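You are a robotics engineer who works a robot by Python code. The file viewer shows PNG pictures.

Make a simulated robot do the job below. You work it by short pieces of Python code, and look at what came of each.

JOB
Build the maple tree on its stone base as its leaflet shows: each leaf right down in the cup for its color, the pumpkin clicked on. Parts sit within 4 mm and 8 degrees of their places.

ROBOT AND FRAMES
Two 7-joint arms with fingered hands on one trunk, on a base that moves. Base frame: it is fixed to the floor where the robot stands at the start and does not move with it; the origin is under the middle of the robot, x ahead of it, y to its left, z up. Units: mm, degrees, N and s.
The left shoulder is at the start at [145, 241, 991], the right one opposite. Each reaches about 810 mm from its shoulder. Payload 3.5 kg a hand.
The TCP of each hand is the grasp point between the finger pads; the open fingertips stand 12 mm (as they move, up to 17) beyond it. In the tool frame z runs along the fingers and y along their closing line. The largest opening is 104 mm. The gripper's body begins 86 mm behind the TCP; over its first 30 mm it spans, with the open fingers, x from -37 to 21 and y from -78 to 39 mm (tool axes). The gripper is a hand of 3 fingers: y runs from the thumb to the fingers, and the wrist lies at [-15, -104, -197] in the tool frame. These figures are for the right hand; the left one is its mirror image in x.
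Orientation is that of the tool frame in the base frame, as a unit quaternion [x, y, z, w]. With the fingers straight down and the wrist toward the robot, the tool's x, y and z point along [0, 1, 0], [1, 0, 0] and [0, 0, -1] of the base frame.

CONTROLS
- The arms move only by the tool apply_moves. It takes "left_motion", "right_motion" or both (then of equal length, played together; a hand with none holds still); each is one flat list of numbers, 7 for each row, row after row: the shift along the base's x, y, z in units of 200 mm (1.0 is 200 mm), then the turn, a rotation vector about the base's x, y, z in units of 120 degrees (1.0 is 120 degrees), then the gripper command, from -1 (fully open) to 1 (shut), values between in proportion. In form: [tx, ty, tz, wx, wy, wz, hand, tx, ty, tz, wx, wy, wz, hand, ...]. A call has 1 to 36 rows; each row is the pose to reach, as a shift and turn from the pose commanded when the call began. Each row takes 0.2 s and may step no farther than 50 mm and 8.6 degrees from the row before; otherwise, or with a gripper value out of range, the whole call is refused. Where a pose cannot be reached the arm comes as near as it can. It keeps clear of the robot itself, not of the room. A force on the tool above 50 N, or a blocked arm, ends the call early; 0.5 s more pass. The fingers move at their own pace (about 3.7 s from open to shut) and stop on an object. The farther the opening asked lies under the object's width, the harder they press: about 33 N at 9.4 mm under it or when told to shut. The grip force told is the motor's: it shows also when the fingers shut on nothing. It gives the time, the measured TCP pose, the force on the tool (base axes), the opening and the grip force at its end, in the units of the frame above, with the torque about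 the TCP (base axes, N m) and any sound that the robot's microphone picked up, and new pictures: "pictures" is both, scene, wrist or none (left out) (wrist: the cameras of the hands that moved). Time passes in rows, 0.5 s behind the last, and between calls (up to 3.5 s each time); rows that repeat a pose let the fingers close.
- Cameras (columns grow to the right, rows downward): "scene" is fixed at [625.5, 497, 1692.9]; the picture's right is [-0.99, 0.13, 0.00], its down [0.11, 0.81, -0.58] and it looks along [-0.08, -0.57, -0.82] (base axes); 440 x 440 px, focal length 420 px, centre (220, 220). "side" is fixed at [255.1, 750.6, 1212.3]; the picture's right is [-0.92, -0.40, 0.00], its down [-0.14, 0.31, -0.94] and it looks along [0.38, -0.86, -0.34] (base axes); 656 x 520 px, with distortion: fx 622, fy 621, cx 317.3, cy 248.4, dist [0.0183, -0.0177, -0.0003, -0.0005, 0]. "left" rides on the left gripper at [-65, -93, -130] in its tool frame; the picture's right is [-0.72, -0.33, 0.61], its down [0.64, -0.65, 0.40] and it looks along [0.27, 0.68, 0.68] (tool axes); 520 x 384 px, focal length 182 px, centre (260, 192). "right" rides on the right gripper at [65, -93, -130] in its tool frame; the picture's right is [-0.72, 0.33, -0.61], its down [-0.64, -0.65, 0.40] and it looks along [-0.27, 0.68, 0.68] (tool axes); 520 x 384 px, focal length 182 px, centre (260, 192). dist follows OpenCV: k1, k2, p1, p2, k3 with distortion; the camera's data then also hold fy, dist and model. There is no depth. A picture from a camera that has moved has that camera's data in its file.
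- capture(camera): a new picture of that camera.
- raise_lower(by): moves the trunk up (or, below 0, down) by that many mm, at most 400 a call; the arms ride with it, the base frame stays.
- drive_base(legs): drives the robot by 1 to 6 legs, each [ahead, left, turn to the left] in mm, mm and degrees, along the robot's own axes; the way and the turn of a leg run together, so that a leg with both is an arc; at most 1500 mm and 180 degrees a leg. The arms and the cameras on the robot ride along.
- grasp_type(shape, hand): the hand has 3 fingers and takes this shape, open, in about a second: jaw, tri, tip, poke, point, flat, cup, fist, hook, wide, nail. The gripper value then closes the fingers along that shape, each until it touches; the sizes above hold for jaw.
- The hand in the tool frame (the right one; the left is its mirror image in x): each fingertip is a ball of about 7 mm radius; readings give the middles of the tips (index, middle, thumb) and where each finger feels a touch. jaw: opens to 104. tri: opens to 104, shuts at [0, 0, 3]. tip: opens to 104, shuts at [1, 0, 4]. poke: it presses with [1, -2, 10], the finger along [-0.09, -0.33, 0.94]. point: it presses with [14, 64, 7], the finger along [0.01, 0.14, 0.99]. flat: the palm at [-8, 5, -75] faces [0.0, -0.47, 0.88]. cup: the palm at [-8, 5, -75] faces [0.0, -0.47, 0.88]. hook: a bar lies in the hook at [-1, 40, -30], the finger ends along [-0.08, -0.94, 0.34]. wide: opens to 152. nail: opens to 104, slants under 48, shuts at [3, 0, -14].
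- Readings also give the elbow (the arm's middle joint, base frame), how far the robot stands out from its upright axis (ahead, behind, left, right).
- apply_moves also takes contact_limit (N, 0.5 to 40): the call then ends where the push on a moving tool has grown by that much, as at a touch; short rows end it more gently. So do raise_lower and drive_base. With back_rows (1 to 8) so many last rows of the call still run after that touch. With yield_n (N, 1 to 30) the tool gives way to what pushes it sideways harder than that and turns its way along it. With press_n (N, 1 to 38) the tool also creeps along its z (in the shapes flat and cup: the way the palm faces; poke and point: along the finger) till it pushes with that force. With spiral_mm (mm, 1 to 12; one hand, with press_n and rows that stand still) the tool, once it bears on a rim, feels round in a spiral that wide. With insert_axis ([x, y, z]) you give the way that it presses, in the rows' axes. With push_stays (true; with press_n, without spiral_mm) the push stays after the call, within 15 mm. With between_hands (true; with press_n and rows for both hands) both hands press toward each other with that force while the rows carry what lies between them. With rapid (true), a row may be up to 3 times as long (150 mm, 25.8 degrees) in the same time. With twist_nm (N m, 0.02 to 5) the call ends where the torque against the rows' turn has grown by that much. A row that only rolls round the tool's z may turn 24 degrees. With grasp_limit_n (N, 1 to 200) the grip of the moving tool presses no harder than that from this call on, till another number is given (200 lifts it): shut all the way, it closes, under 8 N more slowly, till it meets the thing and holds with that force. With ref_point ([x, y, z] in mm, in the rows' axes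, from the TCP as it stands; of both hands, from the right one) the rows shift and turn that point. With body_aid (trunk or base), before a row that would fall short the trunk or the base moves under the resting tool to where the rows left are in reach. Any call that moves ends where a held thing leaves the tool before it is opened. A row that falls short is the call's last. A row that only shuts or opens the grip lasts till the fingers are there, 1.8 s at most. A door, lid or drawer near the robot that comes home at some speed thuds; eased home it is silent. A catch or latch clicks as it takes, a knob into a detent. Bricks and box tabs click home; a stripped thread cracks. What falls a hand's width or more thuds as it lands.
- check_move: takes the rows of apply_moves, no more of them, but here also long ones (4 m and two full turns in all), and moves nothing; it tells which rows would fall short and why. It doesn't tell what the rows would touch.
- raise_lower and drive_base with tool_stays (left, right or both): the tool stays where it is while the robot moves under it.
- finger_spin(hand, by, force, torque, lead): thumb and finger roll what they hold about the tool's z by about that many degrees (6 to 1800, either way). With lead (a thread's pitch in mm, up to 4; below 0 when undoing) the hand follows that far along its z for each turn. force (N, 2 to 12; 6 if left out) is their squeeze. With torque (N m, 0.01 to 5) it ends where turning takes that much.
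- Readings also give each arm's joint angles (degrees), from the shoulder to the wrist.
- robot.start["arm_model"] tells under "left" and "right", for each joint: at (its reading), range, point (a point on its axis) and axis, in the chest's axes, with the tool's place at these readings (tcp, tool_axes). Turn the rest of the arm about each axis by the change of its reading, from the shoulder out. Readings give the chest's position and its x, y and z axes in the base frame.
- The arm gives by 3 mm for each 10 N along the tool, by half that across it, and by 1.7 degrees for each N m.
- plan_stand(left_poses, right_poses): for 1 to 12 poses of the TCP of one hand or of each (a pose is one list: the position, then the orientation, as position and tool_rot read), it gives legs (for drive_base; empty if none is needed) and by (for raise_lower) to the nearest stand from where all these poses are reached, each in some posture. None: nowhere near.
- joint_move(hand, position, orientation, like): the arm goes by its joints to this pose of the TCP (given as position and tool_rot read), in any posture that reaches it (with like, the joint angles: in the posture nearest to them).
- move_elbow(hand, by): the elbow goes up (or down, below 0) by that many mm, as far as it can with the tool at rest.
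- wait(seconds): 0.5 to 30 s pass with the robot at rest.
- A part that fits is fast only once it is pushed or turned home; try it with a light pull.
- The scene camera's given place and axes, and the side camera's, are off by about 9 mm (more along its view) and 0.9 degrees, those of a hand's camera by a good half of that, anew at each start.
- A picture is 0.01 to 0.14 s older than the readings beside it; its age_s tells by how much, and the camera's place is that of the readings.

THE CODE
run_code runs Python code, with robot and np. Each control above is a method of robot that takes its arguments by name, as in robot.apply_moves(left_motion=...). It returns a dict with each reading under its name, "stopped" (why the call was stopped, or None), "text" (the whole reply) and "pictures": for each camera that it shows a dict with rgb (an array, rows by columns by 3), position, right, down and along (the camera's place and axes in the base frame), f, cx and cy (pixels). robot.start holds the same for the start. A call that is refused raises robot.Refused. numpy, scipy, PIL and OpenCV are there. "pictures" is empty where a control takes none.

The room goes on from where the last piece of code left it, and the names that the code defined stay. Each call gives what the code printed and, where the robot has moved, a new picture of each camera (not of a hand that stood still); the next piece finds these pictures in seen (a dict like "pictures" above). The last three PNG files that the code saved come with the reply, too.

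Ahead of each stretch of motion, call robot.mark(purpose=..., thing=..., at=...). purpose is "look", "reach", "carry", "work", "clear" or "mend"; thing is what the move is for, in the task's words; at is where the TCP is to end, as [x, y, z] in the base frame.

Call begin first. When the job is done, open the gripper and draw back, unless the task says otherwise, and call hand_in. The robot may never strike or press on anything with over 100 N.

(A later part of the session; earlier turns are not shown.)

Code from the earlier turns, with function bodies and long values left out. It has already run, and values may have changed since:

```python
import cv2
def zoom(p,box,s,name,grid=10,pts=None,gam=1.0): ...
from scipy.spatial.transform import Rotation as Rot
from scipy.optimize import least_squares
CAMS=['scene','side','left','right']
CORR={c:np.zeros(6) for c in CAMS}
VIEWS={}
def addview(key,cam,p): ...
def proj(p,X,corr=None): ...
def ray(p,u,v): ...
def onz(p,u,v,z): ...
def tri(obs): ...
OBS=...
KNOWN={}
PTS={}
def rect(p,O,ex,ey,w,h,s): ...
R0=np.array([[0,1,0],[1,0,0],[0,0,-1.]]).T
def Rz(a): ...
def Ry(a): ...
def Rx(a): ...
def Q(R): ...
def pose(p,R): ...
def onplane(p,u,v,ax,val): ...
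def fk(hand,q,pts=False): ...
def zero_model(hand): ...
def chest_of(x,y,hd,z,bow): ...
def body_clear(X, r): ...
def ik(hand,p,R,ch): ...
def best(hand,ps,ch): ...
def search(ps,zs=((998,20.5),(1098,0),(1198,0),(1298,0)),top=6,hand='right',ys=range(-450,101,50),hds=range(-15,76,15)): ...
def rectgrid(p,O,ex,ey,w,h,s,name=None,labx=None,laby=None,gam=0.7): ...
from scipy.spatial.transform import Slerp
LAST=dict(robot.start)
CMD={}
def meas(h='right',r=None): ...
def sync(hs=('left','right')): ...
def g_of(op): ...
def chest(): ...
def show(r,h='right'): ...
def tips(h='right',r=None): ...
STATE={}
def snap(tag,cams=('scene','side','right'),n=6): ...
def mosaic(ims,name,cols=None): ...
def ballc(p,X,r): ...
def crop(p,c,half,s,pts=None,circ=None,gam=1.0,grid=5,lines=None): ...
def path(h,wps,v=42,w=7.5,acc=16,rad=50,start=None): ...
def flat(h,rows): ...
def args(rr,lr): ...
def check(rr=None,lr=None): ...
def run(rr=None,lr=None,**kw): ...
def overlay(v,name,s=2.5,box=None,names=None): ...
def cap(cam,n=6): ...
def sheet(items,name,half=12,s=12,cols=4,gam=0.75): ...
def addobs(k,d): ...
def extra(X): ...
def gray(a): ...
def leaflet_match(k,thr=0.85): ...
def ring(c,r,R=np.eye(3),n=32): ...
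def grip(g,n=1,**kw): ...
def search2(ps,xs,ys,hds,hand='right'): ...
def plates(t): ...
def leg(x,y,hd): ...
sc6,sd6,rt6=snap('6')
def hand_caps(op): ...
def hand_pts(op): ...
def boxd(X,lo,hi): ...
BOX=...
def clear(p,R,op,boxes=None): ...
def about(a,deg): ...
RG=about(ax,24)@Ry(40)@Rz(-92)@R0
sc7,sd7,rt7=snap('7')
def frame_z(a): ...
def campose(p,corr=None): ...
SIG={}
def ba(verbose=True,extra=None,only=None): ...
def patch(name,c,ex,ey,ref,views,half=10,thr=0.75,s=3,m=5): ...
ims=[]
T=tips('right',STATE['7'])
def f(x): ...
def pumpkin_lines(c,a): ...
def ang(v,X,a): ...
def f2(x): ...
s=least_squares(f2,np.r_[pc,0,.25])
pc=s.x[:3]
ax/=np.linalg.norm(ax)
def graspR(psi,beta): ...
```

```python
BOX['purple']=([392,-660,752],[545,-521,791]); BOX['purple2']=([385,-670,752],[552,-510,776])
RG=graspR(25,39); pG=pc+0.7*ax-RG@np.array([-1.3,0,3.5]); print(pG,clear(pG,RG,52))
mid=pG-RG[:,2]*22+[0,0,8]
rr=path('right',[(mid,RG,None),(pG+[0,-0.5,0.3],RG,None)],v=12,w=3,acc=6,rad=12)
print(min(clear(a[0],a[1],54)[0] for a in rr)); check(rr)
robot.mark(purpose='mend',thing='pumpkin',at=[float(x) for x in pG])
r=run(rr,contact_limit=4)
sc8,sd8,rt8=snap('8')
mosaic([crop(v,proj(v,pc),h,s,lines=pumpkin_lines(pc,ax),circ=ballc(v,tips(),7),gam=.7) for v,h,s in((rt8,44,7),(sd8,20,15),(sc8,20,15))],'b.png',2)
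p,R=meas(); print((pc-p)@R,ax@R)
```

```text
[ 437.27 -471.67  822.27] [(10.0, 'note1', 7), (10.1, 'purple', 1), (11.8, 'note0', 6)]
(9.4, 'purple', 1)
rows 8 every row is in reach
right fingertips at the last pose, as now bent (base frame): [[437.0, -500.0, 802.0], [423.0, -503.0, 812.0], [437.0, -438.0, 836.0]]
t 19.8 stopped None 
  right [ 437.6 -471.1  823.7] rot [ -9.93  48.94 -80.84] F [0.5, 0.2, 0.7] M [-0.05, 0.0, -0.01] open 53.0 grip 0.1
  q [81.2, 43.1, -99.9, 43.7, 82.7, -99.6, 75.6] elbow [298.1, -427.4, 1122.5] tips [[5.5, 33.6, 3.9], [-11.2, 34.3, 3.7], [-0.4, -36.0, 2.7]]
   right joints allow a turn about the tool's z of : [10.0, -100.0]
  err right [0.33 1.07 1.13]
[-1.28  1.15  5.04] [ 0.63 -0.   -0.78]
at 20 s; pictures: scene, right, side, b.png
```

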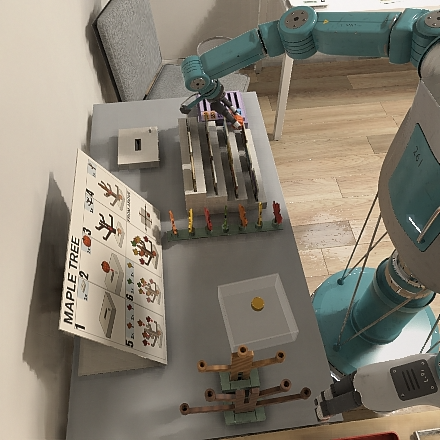

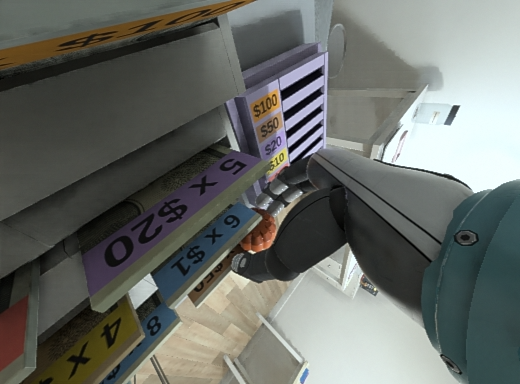

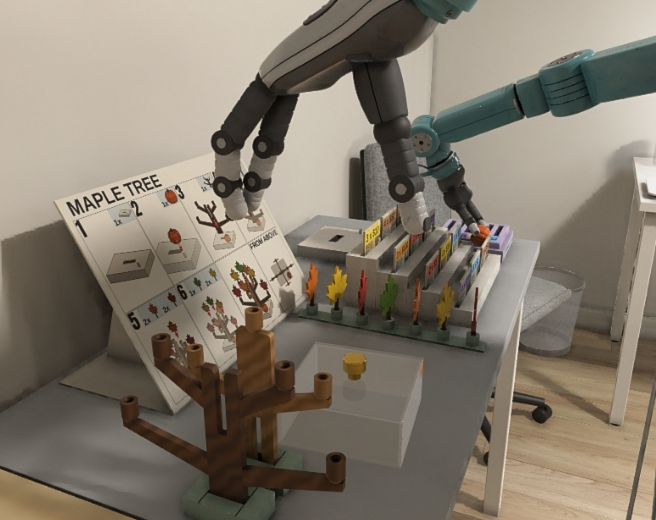

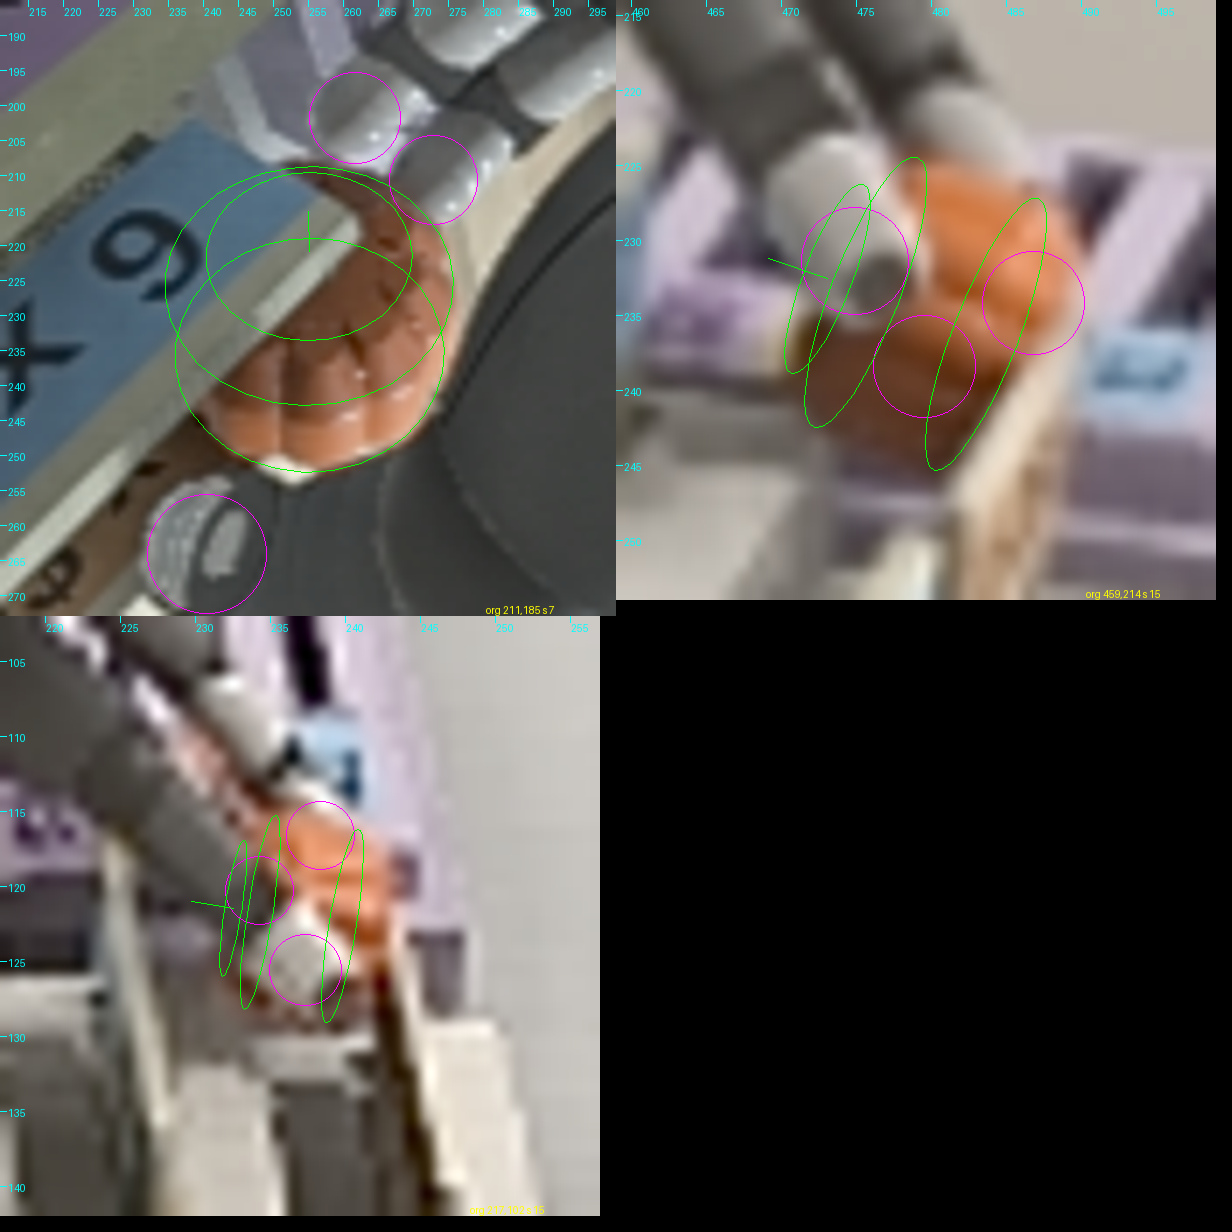

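```python
p0,Rc=CMD['right']; p1=p0+Rc@np.array([0.2,1.4,2.0])
r=run([(p1,Rc,g_of(48)),(p1,Rc,g_of(44)),(p1,Rc,1.0)],grasp_limit_n=6)
rt9,=snap('9',('right',))
r=robot.wait(seconds=1.0); show(r)
sc10,sd10,rt10=snap('10')
mosaic([crop(v,proj(v,pc),h,s,lines=pumpkin_lines(pc,ax),circ=ballc(v,tips(),7),gam=.7) for v,h,s in((rt9,44,7),(rt10,44,7),(sd10,20,15),(sc10,20,15))],'b.png',2)
```

```text
t 21.7 stopped None 
  right [ 435.6 -472.8  820.6] rot [ -9.93  48.91 -80.61] F [0.0, -0.1, 0.1] M [-0.03, -0.03, -0.02] open 34.7 grip 6.5
  q [80.8, 43.2, -99.9, 43.7, 82.6, -99.3, 75.6] elbow [297.0, -426.8, 1120.0] tips [[6.0, 24.1, 3.4], [-11.2, 25.5, 3.5], [0.4, -25.0, 2.8]]
   left_mean force : [0.03, -0.1, 0.13]
   right_mean force : [0.04, 0.07, -0.29]
   right_touch : [[5.2, 19.2, 3.1], [-10.5, 19.2, 4.8], [-0.1, -20.2, 1.5]]
   right joints allow a turn about the tool's z of : [10.0, -100.0]
  err right [-0.51 -0.15  0.13]
t 22.7 stopped None 
  right [ 435.6 -472.9  820.6] rot [ -9.93  48.91 -80.61] F [-0.2, 0.1, -0.1] M [0.01, 0.02, -0.01] open 33.8 grip 6.1
  q [80.8, 43.2, -99.9, 43.7, 82.6, -99.3, 75.6] elbow [297.0, -426.8, 1120.0] tips [[6.0, 24.1, 3.4], [-10.7, 24.7, 4.4], [0.0, -26.1, 2.8]]
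   left_mean force : [-0.32, 0.23, -0.15]
   right_mean force : [0.06, -0.04, 0.14]
   right_touch : [[4.0, 19.2, 2.0], [-9.2, 18.4, 4.7], [0.4, -20.5, 2.1]]
at 23 s; pictures: scene, right, side, b.png
```

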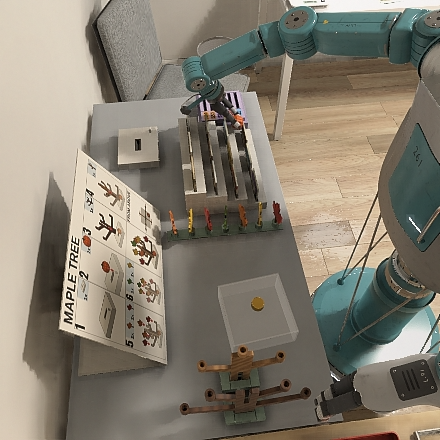

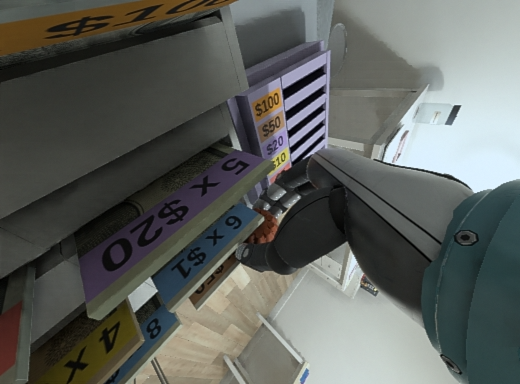

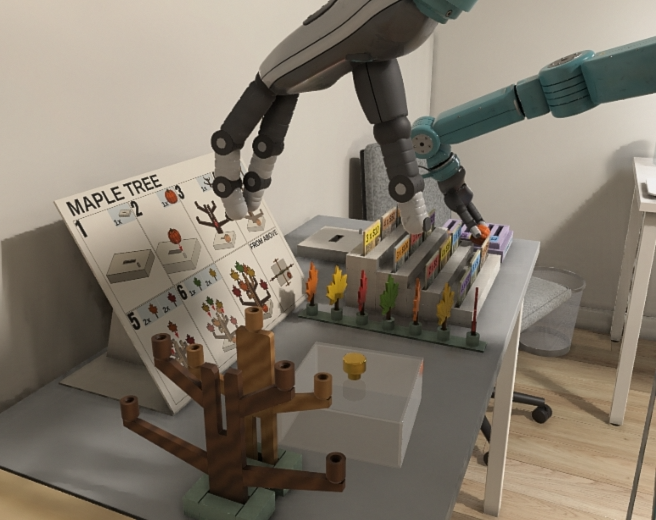

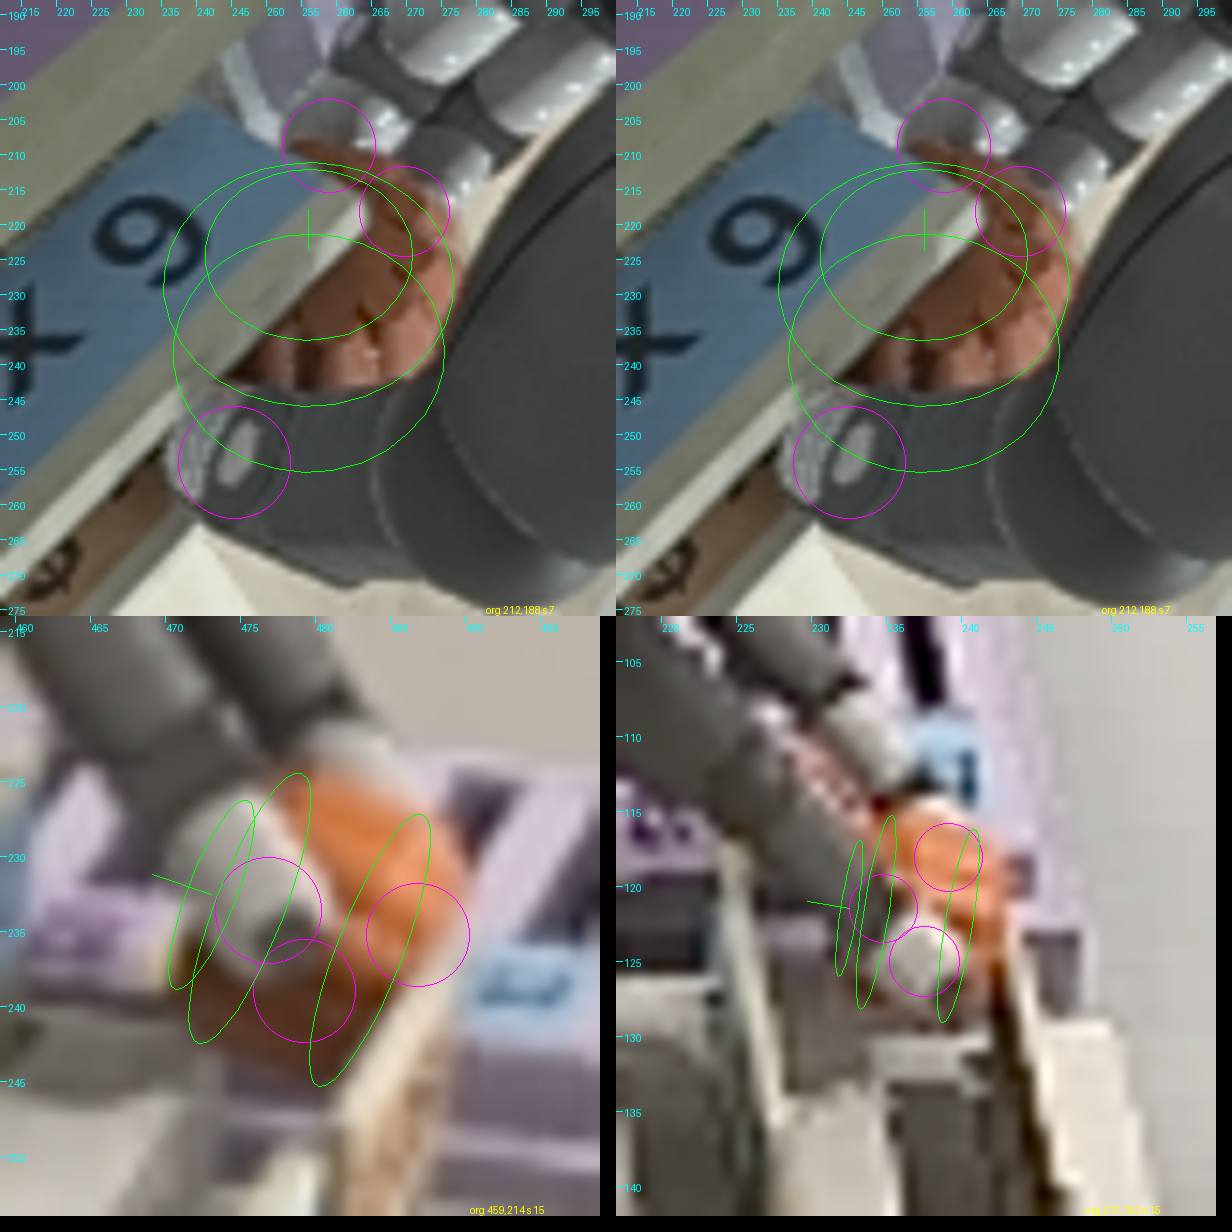

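```python
p0,Rc=CMD['right']
robot.mark(purpose='mend',thing='pumpkin',at=[float(x) for x in p0+[14,-6,45]])
rr=path('right',[(p0+[5,-2,6],Rc,None),(p0+[14,-6,45],Rc,None)],v=14,acc=4,rad=5)
r=run(rr)
sc11,sd11,rt11=snap('11')
p,R=meas(); ct=np.array([-1.8,0,3.0]); at_=np.array([.63,0,-.78])
mosaic([crop(v,proj(v,p+R@ct),h,s,lines=L,gam=.7) for L in(pumpkin_lines(p+R@ct,R@at_),None) for v,h,s in((rt11,32,7),(sd11,16,14),(sc11,16,14))],'b.png',3)
```

```text
t 24.6 stopped None 
  right [ 449.4 -480.2  866.1] rot [ -9.93  48.93 -80.72] F [0.4, -1.0, 0.3] M [0.0, 0.02, 0.0] open 33.8 grip 6.1
  q [85.5, 43.2, -98.9, 42.2, 81.3, -104.3, 72.8] elbow [302.0, -425.8, 1139.8] tips [[6.0, 24.1, 3.4], [-10.7, 24.7, 4.4], [0.0, -26.1, 2.8]]
   right_touch : [[4.0, 19.0, 3.7], [-9.5, 19.2, 4.6], [0.1, -20.1, 2.3]]
   right joints allow a turn about the tool's z of : [10.0, -100.0]
  err right [-0.71 -1.55  0.63]
at 25 s; pictures: scene, right, side, b.png
```

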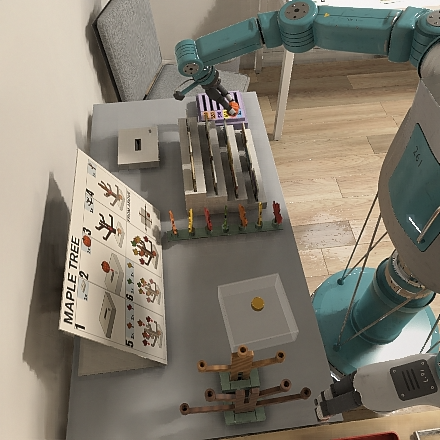

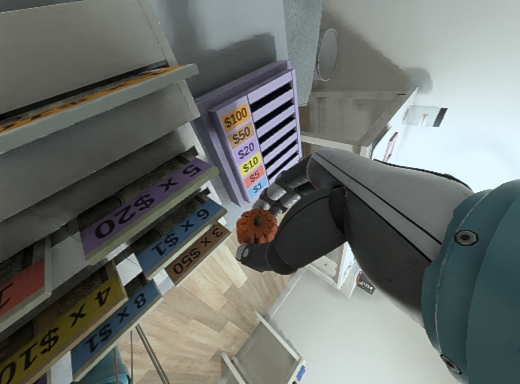

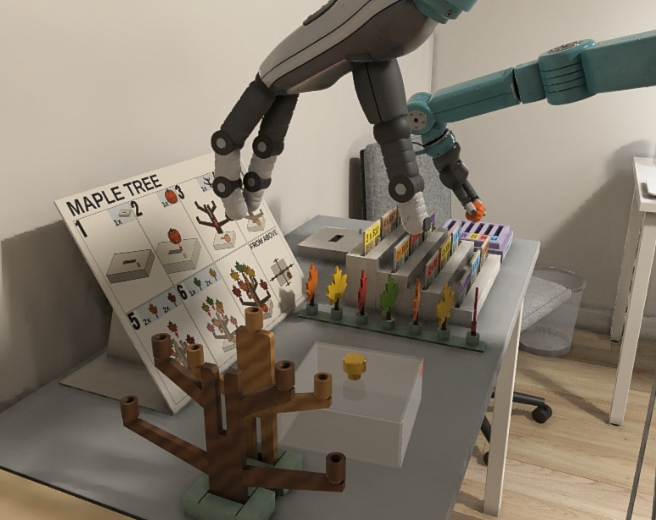

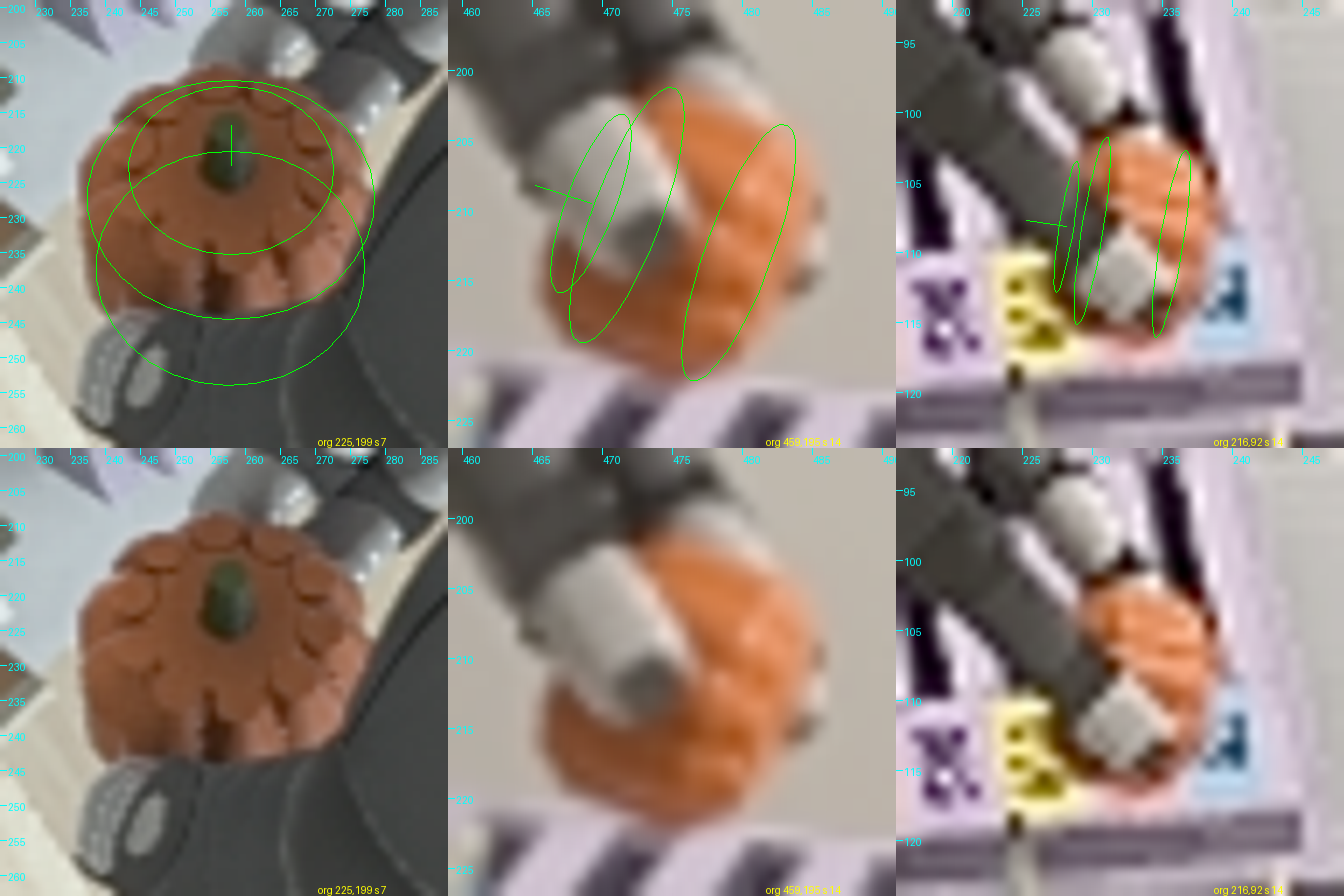

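```python
def sl(Ra,Rb,t): return Slerp([0,1],Rot.from_matrix([Ra,Rb]))(t).as_matrix()
p0,Rc=CMD['right']; RU=Rz(-42)@Rx(37)@R0
rr=path('right',[([490,-500,925],sl(Rc,RU,.3),None),([665,-512,915],RU,None)],v=25,w=6,acc=6,rad=40)
print(min(clear(a[0],a[1],36)[0] for a in rr),min(boxd(a[0],*BOX[n])-26 for a in rr for n in BOX)); c=check(rr)
for f_ in(0,.33,.66,1): print(best('right',pose([665,-512,915],RU),chest_of(3.5+121*f_,-3-132*f_,44*f_,1195,7.7)))
if 'every row is in reach' in c['text']:
    robot.mark(purpose='carry',thing='pumpkin',at=[698,-506,796])
    r=run(rr)
    sc12,sd12,rt12=snap('12')
    overlay(rt12,'a.png')
```

```text
(27.2, 'note1', 0) 5.059350337571701
rows 18 every row is in reach
right fingertips at the last pose, as now bent (base frame): [[687.0, -522.0, 916.0], [678.0, -532.0, 906.0], [647.0, -493.0, 913.0]]
(np.float64(31.929206678343817), array([ 47.73,  37.07,   2.29,  56.93,  43.41, -54.99,  29.79]), array([ 246.44, -426.24, 1027.02]))
(np.float64(53.81098659186983), array([-12.19,  63.45,  24.01,  90.12,  56.47, -42.06,  62.65]), array([ 220.09, -533.38, 1066.42]))
(np.float64(33.80059281673615), array([-31.58,  34.14,  61.66, 108.66,  52.49, -56.04,  51.69]), array([ 229.56, -501.61, 1001.4 ]))
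(np.float64(25.24561979957727), array([-37.52,   9.06,  82.58, 118.75,  58.29, -60.78,  41.38]), array([ 244.08, -459.02,  983.02]))
t 28.6 stopped None 
  right [ 665.5 -512.2  915.4] rot [ 35.23 -13.48 -40.62] F [-0.1, -0.2, -0.1] M [0.02, -0.01, 0.02] open 33.8 grip 6.1
  q [77.3, 59.9, -83.3, 55.4, 90.3, -25.0, 48.3] elbow [233.2, -488.2, 1135.1] tips [[6.0, 24.1, 3.4], [-10.7, 24.7, 4.4], [0.0, -26.1, 2.8]]
   right_touch : [[4.4, 19.1, 3.1], [-9.9, 19.2, 6.0], [-0.1, -19.2, 3.1]]
   right joints allow a turn about the tool's z of : [60.0, 0.0]
  err right [ 0.5 -0.2  0.4]
at 29 s; pictures: scene, right, side, a.png
```

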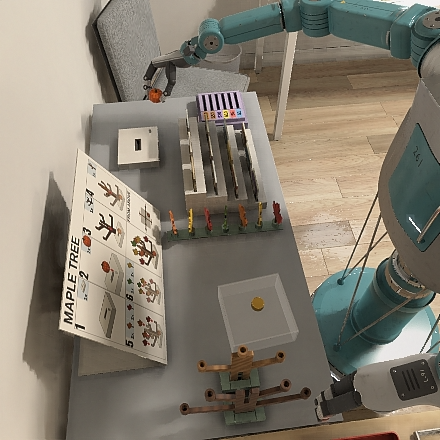

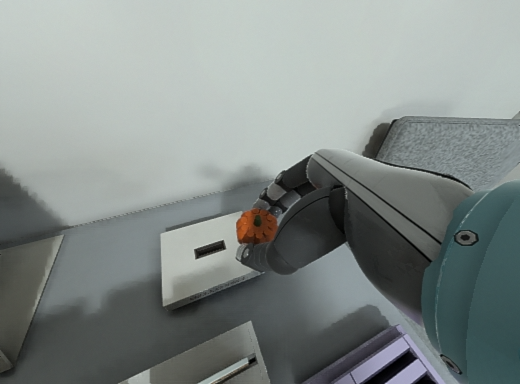

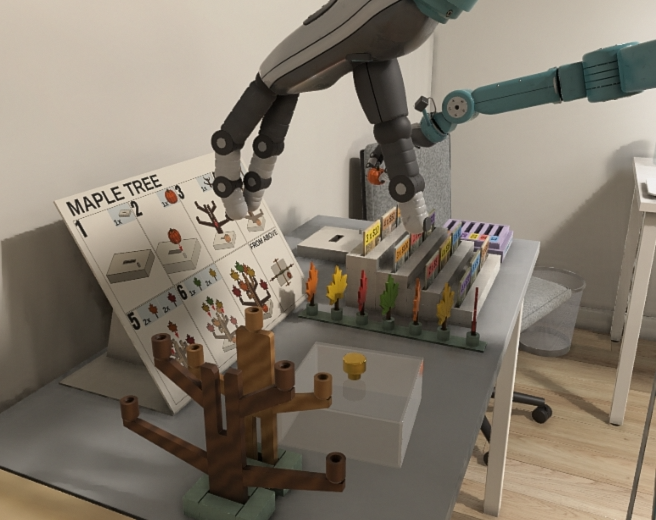

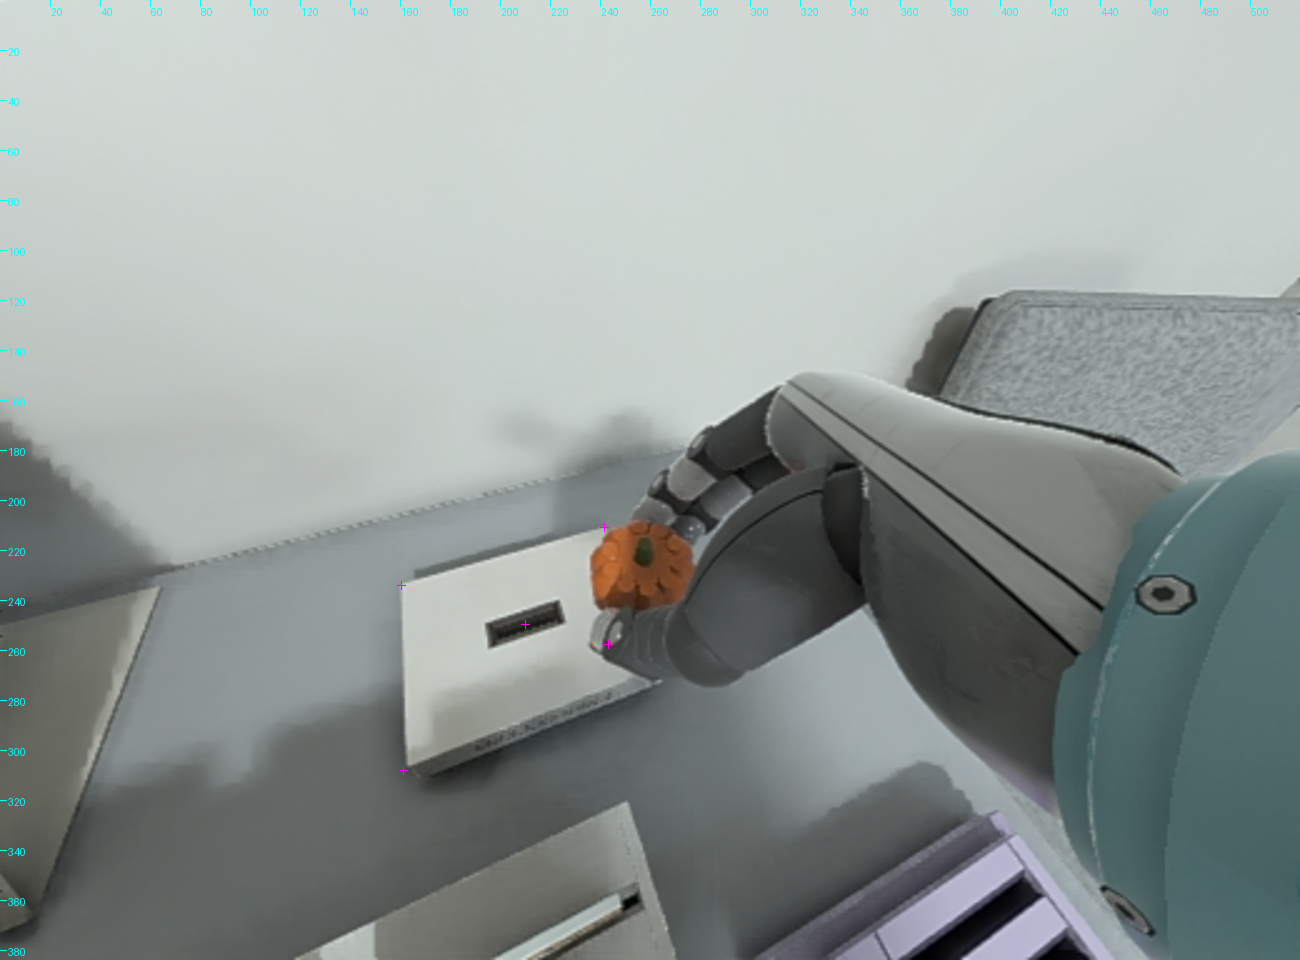

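```python
robot.mark(purpose='carry',thing='pumpkin',at=[698,-506,796])
print(leg(125,-135,44))
r=robot.drive_base(legs=[leg(125,-135,44)],tool_stays='right'); print(r['text']); LAST.update(r); sync()
sc13,sd13,rt13=snap('13')
sheet([(k,n) for k in('right12','right13') for n in['b++','b-+','slot']],'a.png',half=20,s=10,cols=3)
p,R=meas()
mosaic([crop(v,proj(v,p+R@ct),h,s,lines=L,gam=.7) for L in(pumpkin_lines(p+R@ct,R@at_),None) for v,h,s in((rt13,32,7),(sd13,16,14),(sc13,16,14))],'b.png',3)
```

```text
[64.82339869961484, -172.00581116089313, 44.0]
t: 34.5
left_position: [182.4, 440.7, 1100.0]
left_tool_rot: [0.441, 0.898, 0.0, 0.0]
left_contact_force: [0.3, -0.5, 0.4]
left_moment: [-0.01, -0.02, 0.0]
left_opening: 103.5
left_grip_force: 0.0
left_shape: jaw
left_fingertips: [[-6.1, 57.9, 2.2], [11.2, 59.7, 4.1], [-0.2, -59.0, 1.7]]
left_joint angles: [93.5, 92.8, -63.1, 127.8, 82.6, -77.6, 36.3]
left_elbow: [-167.6, 359.8, 1206.4]
right_position: [662.8, -512.0, 915.0]
right_tool_rot: [0.865, 0.388, 0.29, -0.13]
right_contact_force: [0.4, 0.4, 0.2]
right_moment: [-0.01, 0.01, 0.01]
right_opening: 33.6
right_grip_force: 5.7
right_shape: jaw
right_fingertips: [[6.0, 24.1, 3.4], [-11.3, 25.1, 4.8], [0.0, -26.1, 2.8]]
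right_touch: [[3.3, 18.9, 3.2], [-9.0, 19.0, 6.6], [0.2, -20.4, 2.6]]
right_joint angles: [85.7, 138.4, -116.4, 114.8, 16.8, -14.5, 128.6]
right_elbow: [270.9, -569.4, 1225.9]
trunk travel left (down, up): [-291.0, 463.0]
robot x, y, heading: [98.7, -117.5, 37.7]
stands out: [487.0, 240.0, 608.0, 722.0]
chest position: [136.9, -90.8, 1196.7]
chest axes: [[0.7828, 0.6075, -0.1345], [-0.6131, 0.79, -0.0001], [0.1062, 0.0825, 0.9909]]
cut short: leg 1
at 35 s; pictures: scene, left, side, a.png, b.png
```

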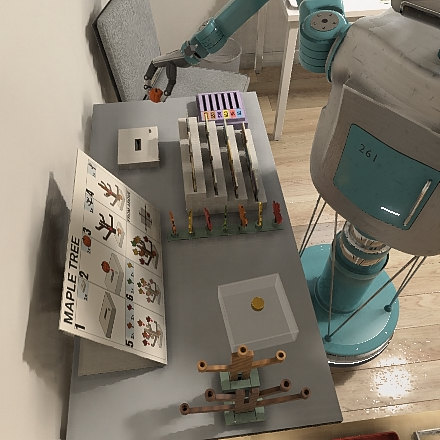

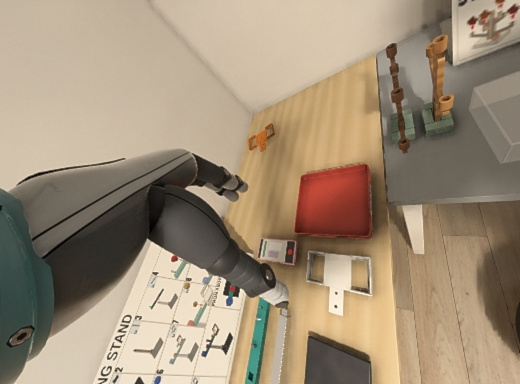

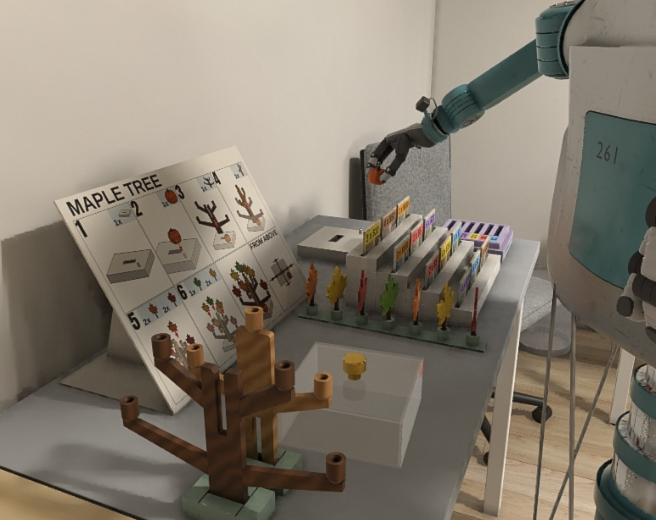

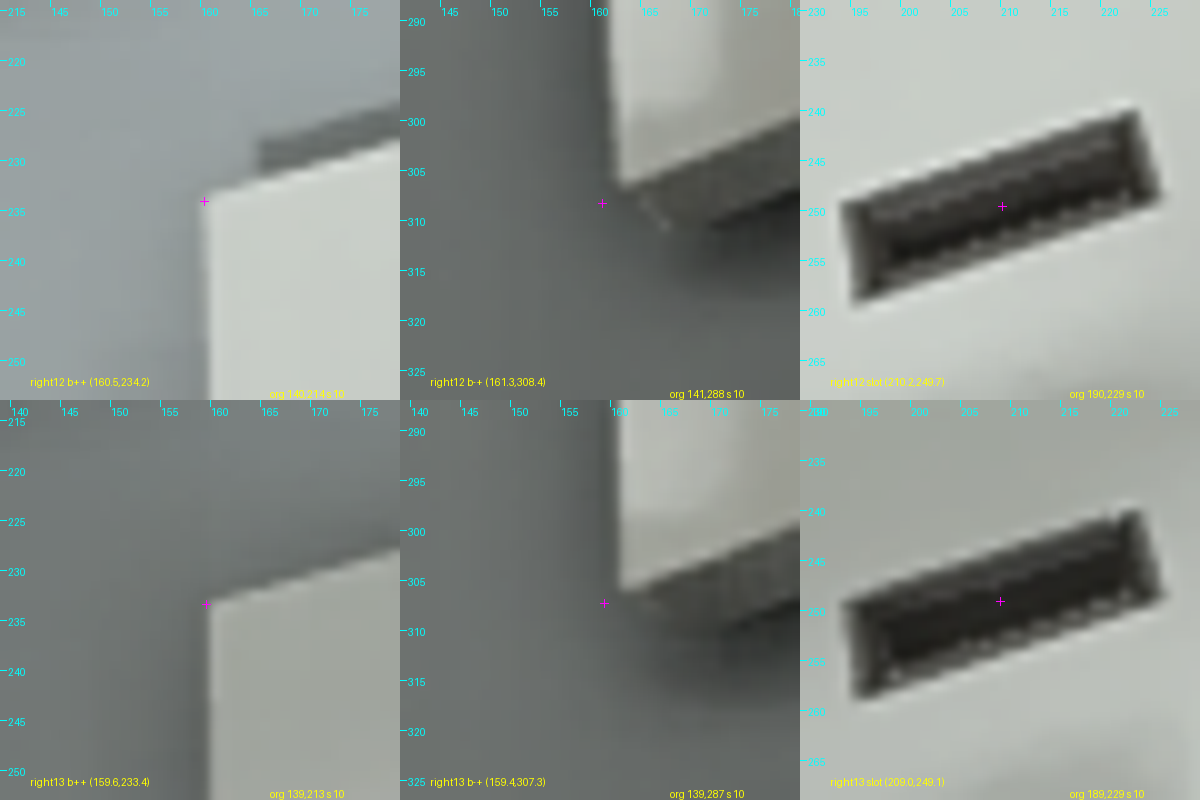

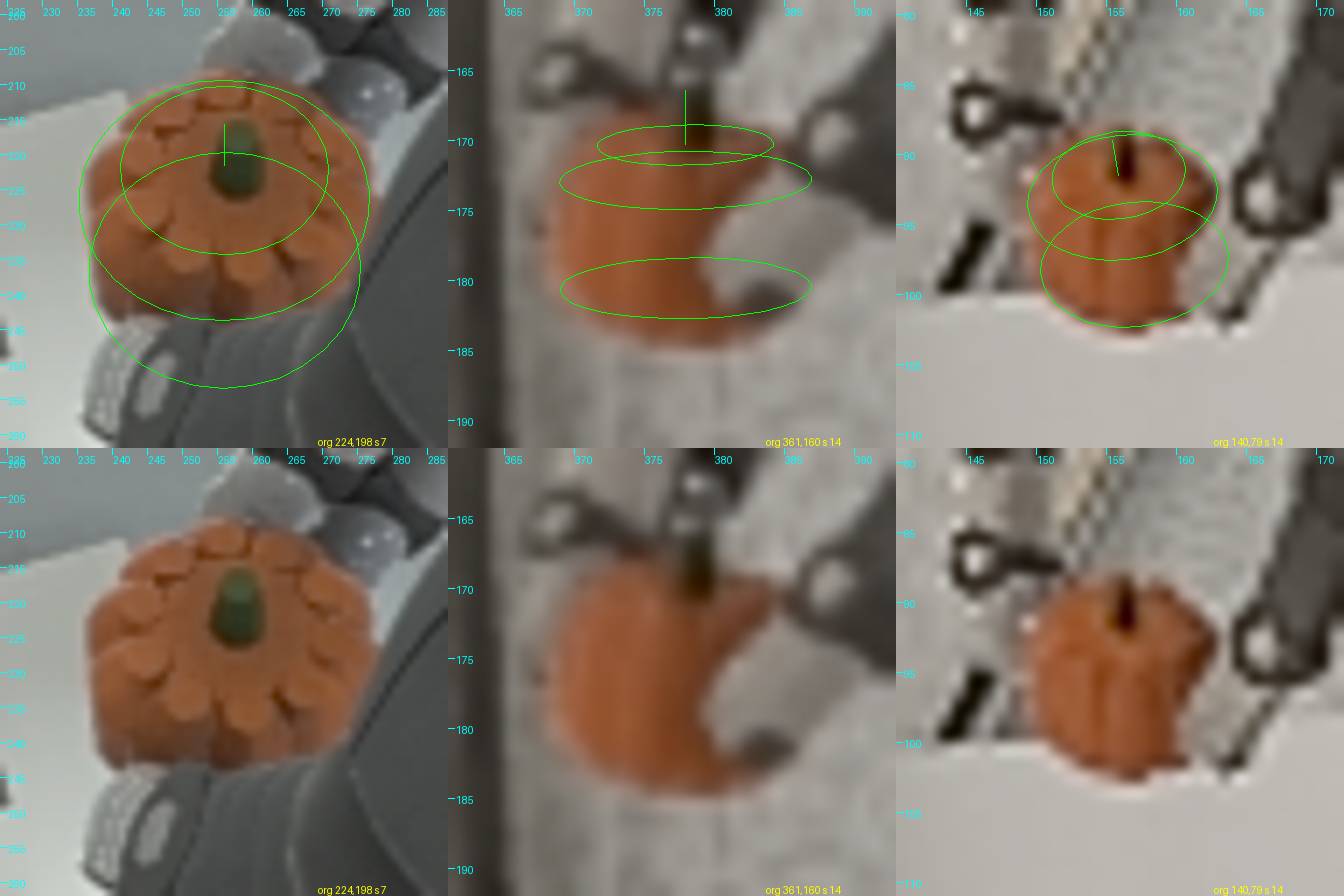

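```python
from scipy.spatial import ConvexHull
from scipy.ndimage import map_coordinates
addobs('right12',{'b++':(160.5,233.3),'b-+':(162.6,307.0),'slot':(210.1,249.3)})
addobs('right13',{'b++':(159.7,233.1),'b-+':(160.9,306.3),'slot':(209.1,249.2)})
ba(True,extra,only=['slot','pegtop','b++','b-+','b+-'])
def orange_edges(v,c0,r0):
    a=v['rgb'].astype(np.float32); m=a[...,0]-a[...,2]; out=[]
    for t in np.radians(np.arange(0,360,8)):
        rs=np.arange(.6*r0,1.5*r0,.1); x=c0[0]+rs*np.cos(t);y=c0[1]+rs*np.sin(t)
        z=map_coordinates(m,[y-.5,x-.5],order=1); g=np.convolve(z,np.r_[np.ones(8),-np.ones(8)],'valid'); i=g.argmin()
        if -g[i]/8>4: out.append((x[i+8],y[i+8]))
    return np.array(out)
def prof_pts(prm):
    Rr,h,e=prm; P=[]
    for t in np.radians([0,22,45,68,90]):
        for sgn in(1,-1): P.append(ring([0,0,sgn*(h-e+e*np.sin(t))],Rr-e+e*np.cos(t),n=40))
    return np.vstack(P)
def hull_d(v,X,E):
    eq=ConvexHull(proj(v,X)).equations; return (E@eq[:,:2].T+eq[:,2]).max(1)
def notocc(v,E,st,c):
    p,R=meas('right',st); P,Rr,I=hand_pts(st['right_opening']+3); X=p+P@R.T; C,Rc=campose(v); keep=np.ones(len(E),bool)
    for x,r_,i in zip(X,Rr,I):
        if i<9 and np.linalg.norm(x-C)<np.linalg.norm(c-C)+3:
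            q,rp=ballc(v,x,r_)[0]; keep&=np.linalg.norm(E-q,axis=1)>rp+1.2
    return E[keep]
c0=PTS['pstem']-[0,0,22.5]; ED=[]
for k in('side0','scene0','right2','right0'):
    v=VIEWS[k]; q,rp=ballc(v,c0,20)[0]; E=orange_edges(v,q,rp)
    if k=='side0': E=E[~((E[:,0]<425)&(E[:,1]>355))]
    if k!='right0': ED.append((v,E))
s=least_squares(lambda x:np.concatenate([hull_d(v,x[:3]+prof_pts(x[3:]),E) for v,E in ED]),np.r_[c0,19.5,14.5,7],loss='soft_l1',f_scale=.4); print(s.x,np.std(s.fun),PTS['pstem']); PRM=s.x[3:]; HST=PTS['pstem'][2]-s.x[2]
def fit_pumpkin(tags,stems):
    ED=[]
    for t in tags:
        p,R=meas('right',STATE[t]); c=p+R@ct
        for cam in('side','scene','right'):
            if cam+t not in VIEWS or cam+t=='side12': continue
            v=VIEWS[cam+t]; q,rp=ballc(v,c,20)[0]; ED.append((v,notocc(v,orange_edges(v,q,rp),STATE[t],c),p,R))
    P=prof_pts(PRM)
    def f(x):
        a=np.array([x[3],x[4],-1]);a/=np.linalg.norm(a); X=x[:3]+P@frame_z(a).T; o=[]
        for j,(v,E,p,R) in enumerate(ED):
            sh=x[5+2*j:7+2*j]; o.append(hull_d(v,p+X@R.T,E+sh)); o.append(sh*(3 if v['cam']=='right' else 1.0))
            k=[kk for kk in stems if VIEWS[kk] is v]
            if k: o.append((proj(v,p+R@(x[:3]+a*HST))-stems[k[0]]-sh)*2)
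        return np.concatenate(o)
    s=least_squares(f,np.r_[ct,at_[0]/-at_[2],0,np.zeros(2*len(ED))],loss='soft_l1',f_scale=.4)
    a=np.array([s.x[3],s.x[4],-1]);a/=np.linalg.norm(a); print(s.x[:3],a,np.degrees(np.arctan(s.x[3:5])),s.x[5:],np.std(s.fun))
    mosaic([crop(v,proj(v,p+R@s.x[:3]),32 if v['cam']=='right' else 16,5 if v['cam']=='right' else 10,pts=E,lines=pumpkin_lines(p+R@s.x[:3],R@a),gam=.7) for v,E,p,R in ED],'a.png',4)
    return s.x[:3],a
ct,at_=fit_pumpkin(['11','12','13'],{'right11':(257.9,217.3),'right13':(258.2,217.2)})
```

```text
b++ [ 800.05 -387.89  776.81] sd [0.75 0.69 0.65] {}
b+- [ 798.33 -537.98  776.79] sd [1.02 1.22 0.71] {}
b-+ [ 679.82 -385.72  776.72] sd [0.61 0.62 0.69] {}
slot [ 738.66 -461.7   776.86] sd [0.69 0.65 0.68] {}
pegtop [ 698.65 -506.32  790.8 ] sd [1.04 1.82 1.31] {}
pstem [420.79 -36.19 788.38] sd [0.48 0.52 0.63] {'side0': (-0.1, 1.0)}
lfBL [694.47 203.46 754.8 ] sd [0.71 0.75 0.73] {'right2': (0.9, 0.2)}
n2far [ 471.91 -468.96  843.26] sd [0.97 1.12 1.21] {'scene6': (-0.0, -0.9)}
scene [ 9.33 -2.68  9.49  0.02 -0.04  0.03] [1.18 1.01 1.13 0.06 0.07 0.07]
side [-4.04  0.38  4.86  0.27  0.34  0.45] [0.69 0.7  1.04 0.05 0.05 0.07]
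left [10.27  1.11 -4.26  0.61 -0.05  0.1 ] [0.85 0.82 0.63 0.09 0.11 0.08]
right [ 2.45 -1.35 -5.59  0.09 -0.52  0.46] [0.46 0.53 0.51 0.09 0.08 0.06]
{'right6': [-0.17, -0.04, 0.01, 0.03, -0.09, -0.0], 'right7': [0.26, 0.07, -0.0, -0.02, 0.05, -0.02], 'right12': [0.02, 0.1, -0.02, -0.04, 0.01, -0.02], 'right13': [-0.03, -0.03, -0.01, 0.01, -0.0, 0.01]}
[420.16 -35.68 766.25  19.87  16.73  12.39] 0.3158380445984779 [420.79 -36.19 788.38]
[-2.18  1.83  4.87] [ 0.57 -0.07 -0.82] [34.96 -4.71] [ 1.46  0.79  0.81 -0.44  0.5   0.8  -0.87  0.13  0.04 -1.76 -0.54  0.81 -0.13  0.61 -1.26 -0.04] 1.5525402276521405
at 35 s; pictures: a.png
```

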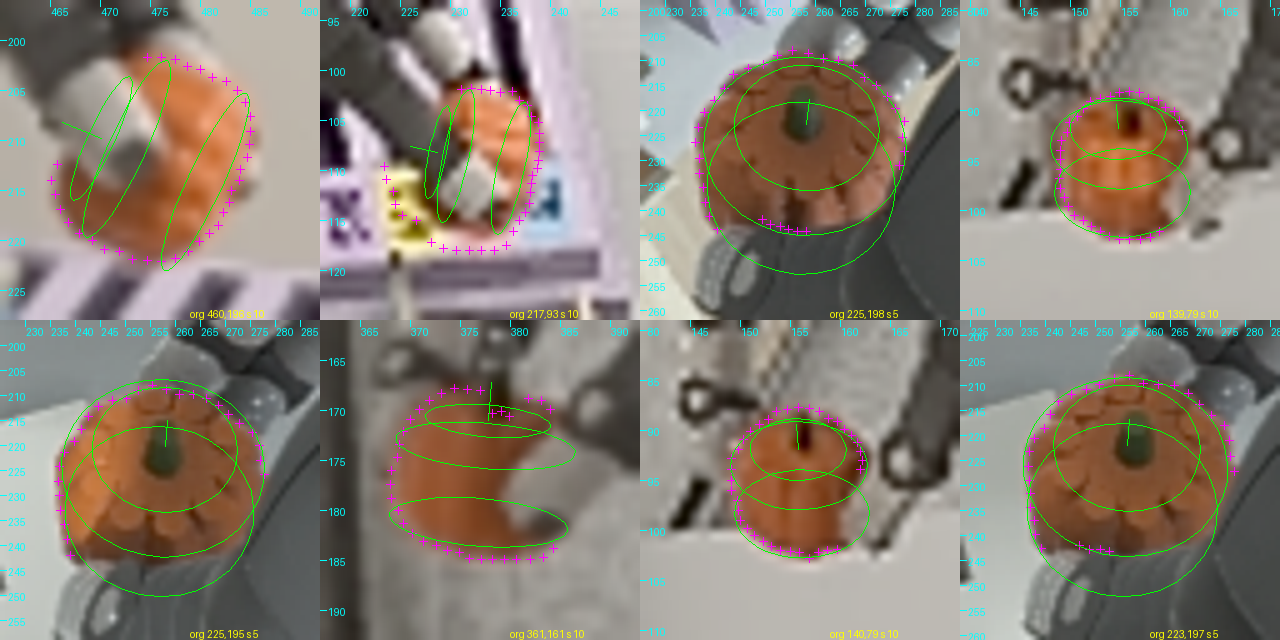

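```python
Ms=[]
for t in['2','3','4','6','7','8','10','11','12','13']:
    v=VIEWS['right'+t]; C,Rc=campose(v,np.zeros(6)); p,R=meas('right',STATE[t]); Ms.append(((C-p)@R,R.T@Rc)); print(t,Ms[-1][0],np.degrees(Rot.from_matrix(Ms[-1][1]).as_rotvec()))
MT=np.median([m[0] for m in Ms],0); MR=Rot.from_matrix([m[1] for m in Ms]).mean().as_matrix()
def toolpose(t,dv=True):
    v=VIEWS['right'+t]; C,Rc=campose(v,(v.get('dv',np.zeros(6)) if dv else np.zeros(6))); R=Rc@MR.T; return C-R@MT,R
s=least_squares(lambda x:np.concatenate([hull_d(v,x[:3]+prof_pts([x[3],14.8,x[4]]),E) for v,E in ED]),np.r_[c0,19.5,7],loss='soft_l1',f_scale=.4); print(s.x,np.std(s.fun)); PRM=[s.x[3],14.8,s.x[4]]
def fit_pumpkin(tags,stems,skip=()):
    ED=[]
    for t in tags:
        p,R=toolpose(t); c=p+R@ct
        for cam in('side','scene','right'):
            if cam+t not in VIEWS or cam+t in skip: continue
            v=VIEWS[cam+t]; q,rp=ballc(v,c,20)[0]; E=notocc(v,orange_edges(v,q,rp),STATE[t],c)
            if cam=='right': E=E[E[:,1]<241]
            E=E[np.abs(hull_d(v,c+prof_pts(PRM)@frame_z(R@at_).T,E))<(3 if cam=='right' else 1.5)]
            ED.append((v,E,p,R))
    P=prof_pts(PRM)
    def f(x):
        a=np.array([x[3],x[4],-1]);a/=np.linalg.norm(a); X=x[:3]+P@frame_z(a).T; o=[]
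        for j,(v,E,p,R) in enumerate(ED):
            sh=x[5+2*j:7+2*j]; o.append(hull_d(v,p+X@R.T,E+sh)); o.append(sh*(5 if v['cam']=='right' else 1.5))
            k=[kk for kk in stems if VIEWS[kk] is v]
            if k:
                for hh,q,w in stems[k[0]]: o.append((proj(v,p+R@(x[:3]+a*hh))-q-sh)*w)
        return np.concatenate(o)
    s=least_squares(f,np.r_[ct,at_[0]/-at_[2],0,np.zeros(2*len(ED))],loss='soft_l1',f_scale=.5)
    a=np.array([s.x[3],s.x[4],-1]);a/=np.linalg.norm(a); print(s.x[:3],a,np.degrees(np.arctan(s.x[3:5])),s.x[5:],np.std(s.fun))
    mosaic([crop(v,proj(v,p+R@s.x[:3]),32 if v['cam']=='right' else 16,5 if v['cam']=='right' else 10,pts=E,lines=pumpkin_lines(p+R@s.x[:3],R@a),gam=.7) for v,E,p,R in ED],'a.png',4)
    return s.x[:3],a
ct=np.array([-1.5,0,3.]);at_=np.array([.56,-.03,-.83])
sw=[(22.3,(258.0,217.2),2),(14,(257.8,223.2),2)]
ct,at_=fit_pumpkin(['11','12','13'],{'right11':sw,'right13':sw,'side13':[(17,(378.9,168.3),np.array([2,0]))],'scene13':[(17,(156.4,90.5),np.array([2,0]))]},skip=('side12',))
```

```text
2 [  64.7  -92.7 -129. ] [-38.96  47.95 134.39]
3 [  66.1  -92.5 -129.6] [-38.9   48.08 134.29]
4 [  66.1  -92.4 -129.7] [-38.87  48.05 134.3 ]
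6 [  64.8  -93.5 -130.2] [-38.87  47.91 134.32]
7 [  65.17  -93.46 -128.17] [-38.83  48.02 134.43]
8 [  64.29  -92.03 -128.1 ] [-38.88  47.81 134.32]
10 [  66.    -92.9  -130.31] [-38.83  47.93 134.46]
11 [  66.59  -93.15 -129.63] [-38.74  47.91 134.49]
12 [  64.61  -94.42 -128.42] [-38.69  48.   134.43]
13 [  64.01  -92.59 -128.49] [-38.84  48.13 134.32]
[420.14 -35.66 766.22  19.66   8.89] 0.3445553657956875
[-2.43  0.81  2.99] [ 0.58 -0.07 -0.81] [35.63 -4.65] [-0.05  0.07 -0.42 -0.15  0.03 -0.01  0.07  0.22 -0.04 -0.02  0.07  0.55  0.18  0.27  0.02  0.01] 0.4441226003868266
at 35 s; pictures: a.png
```

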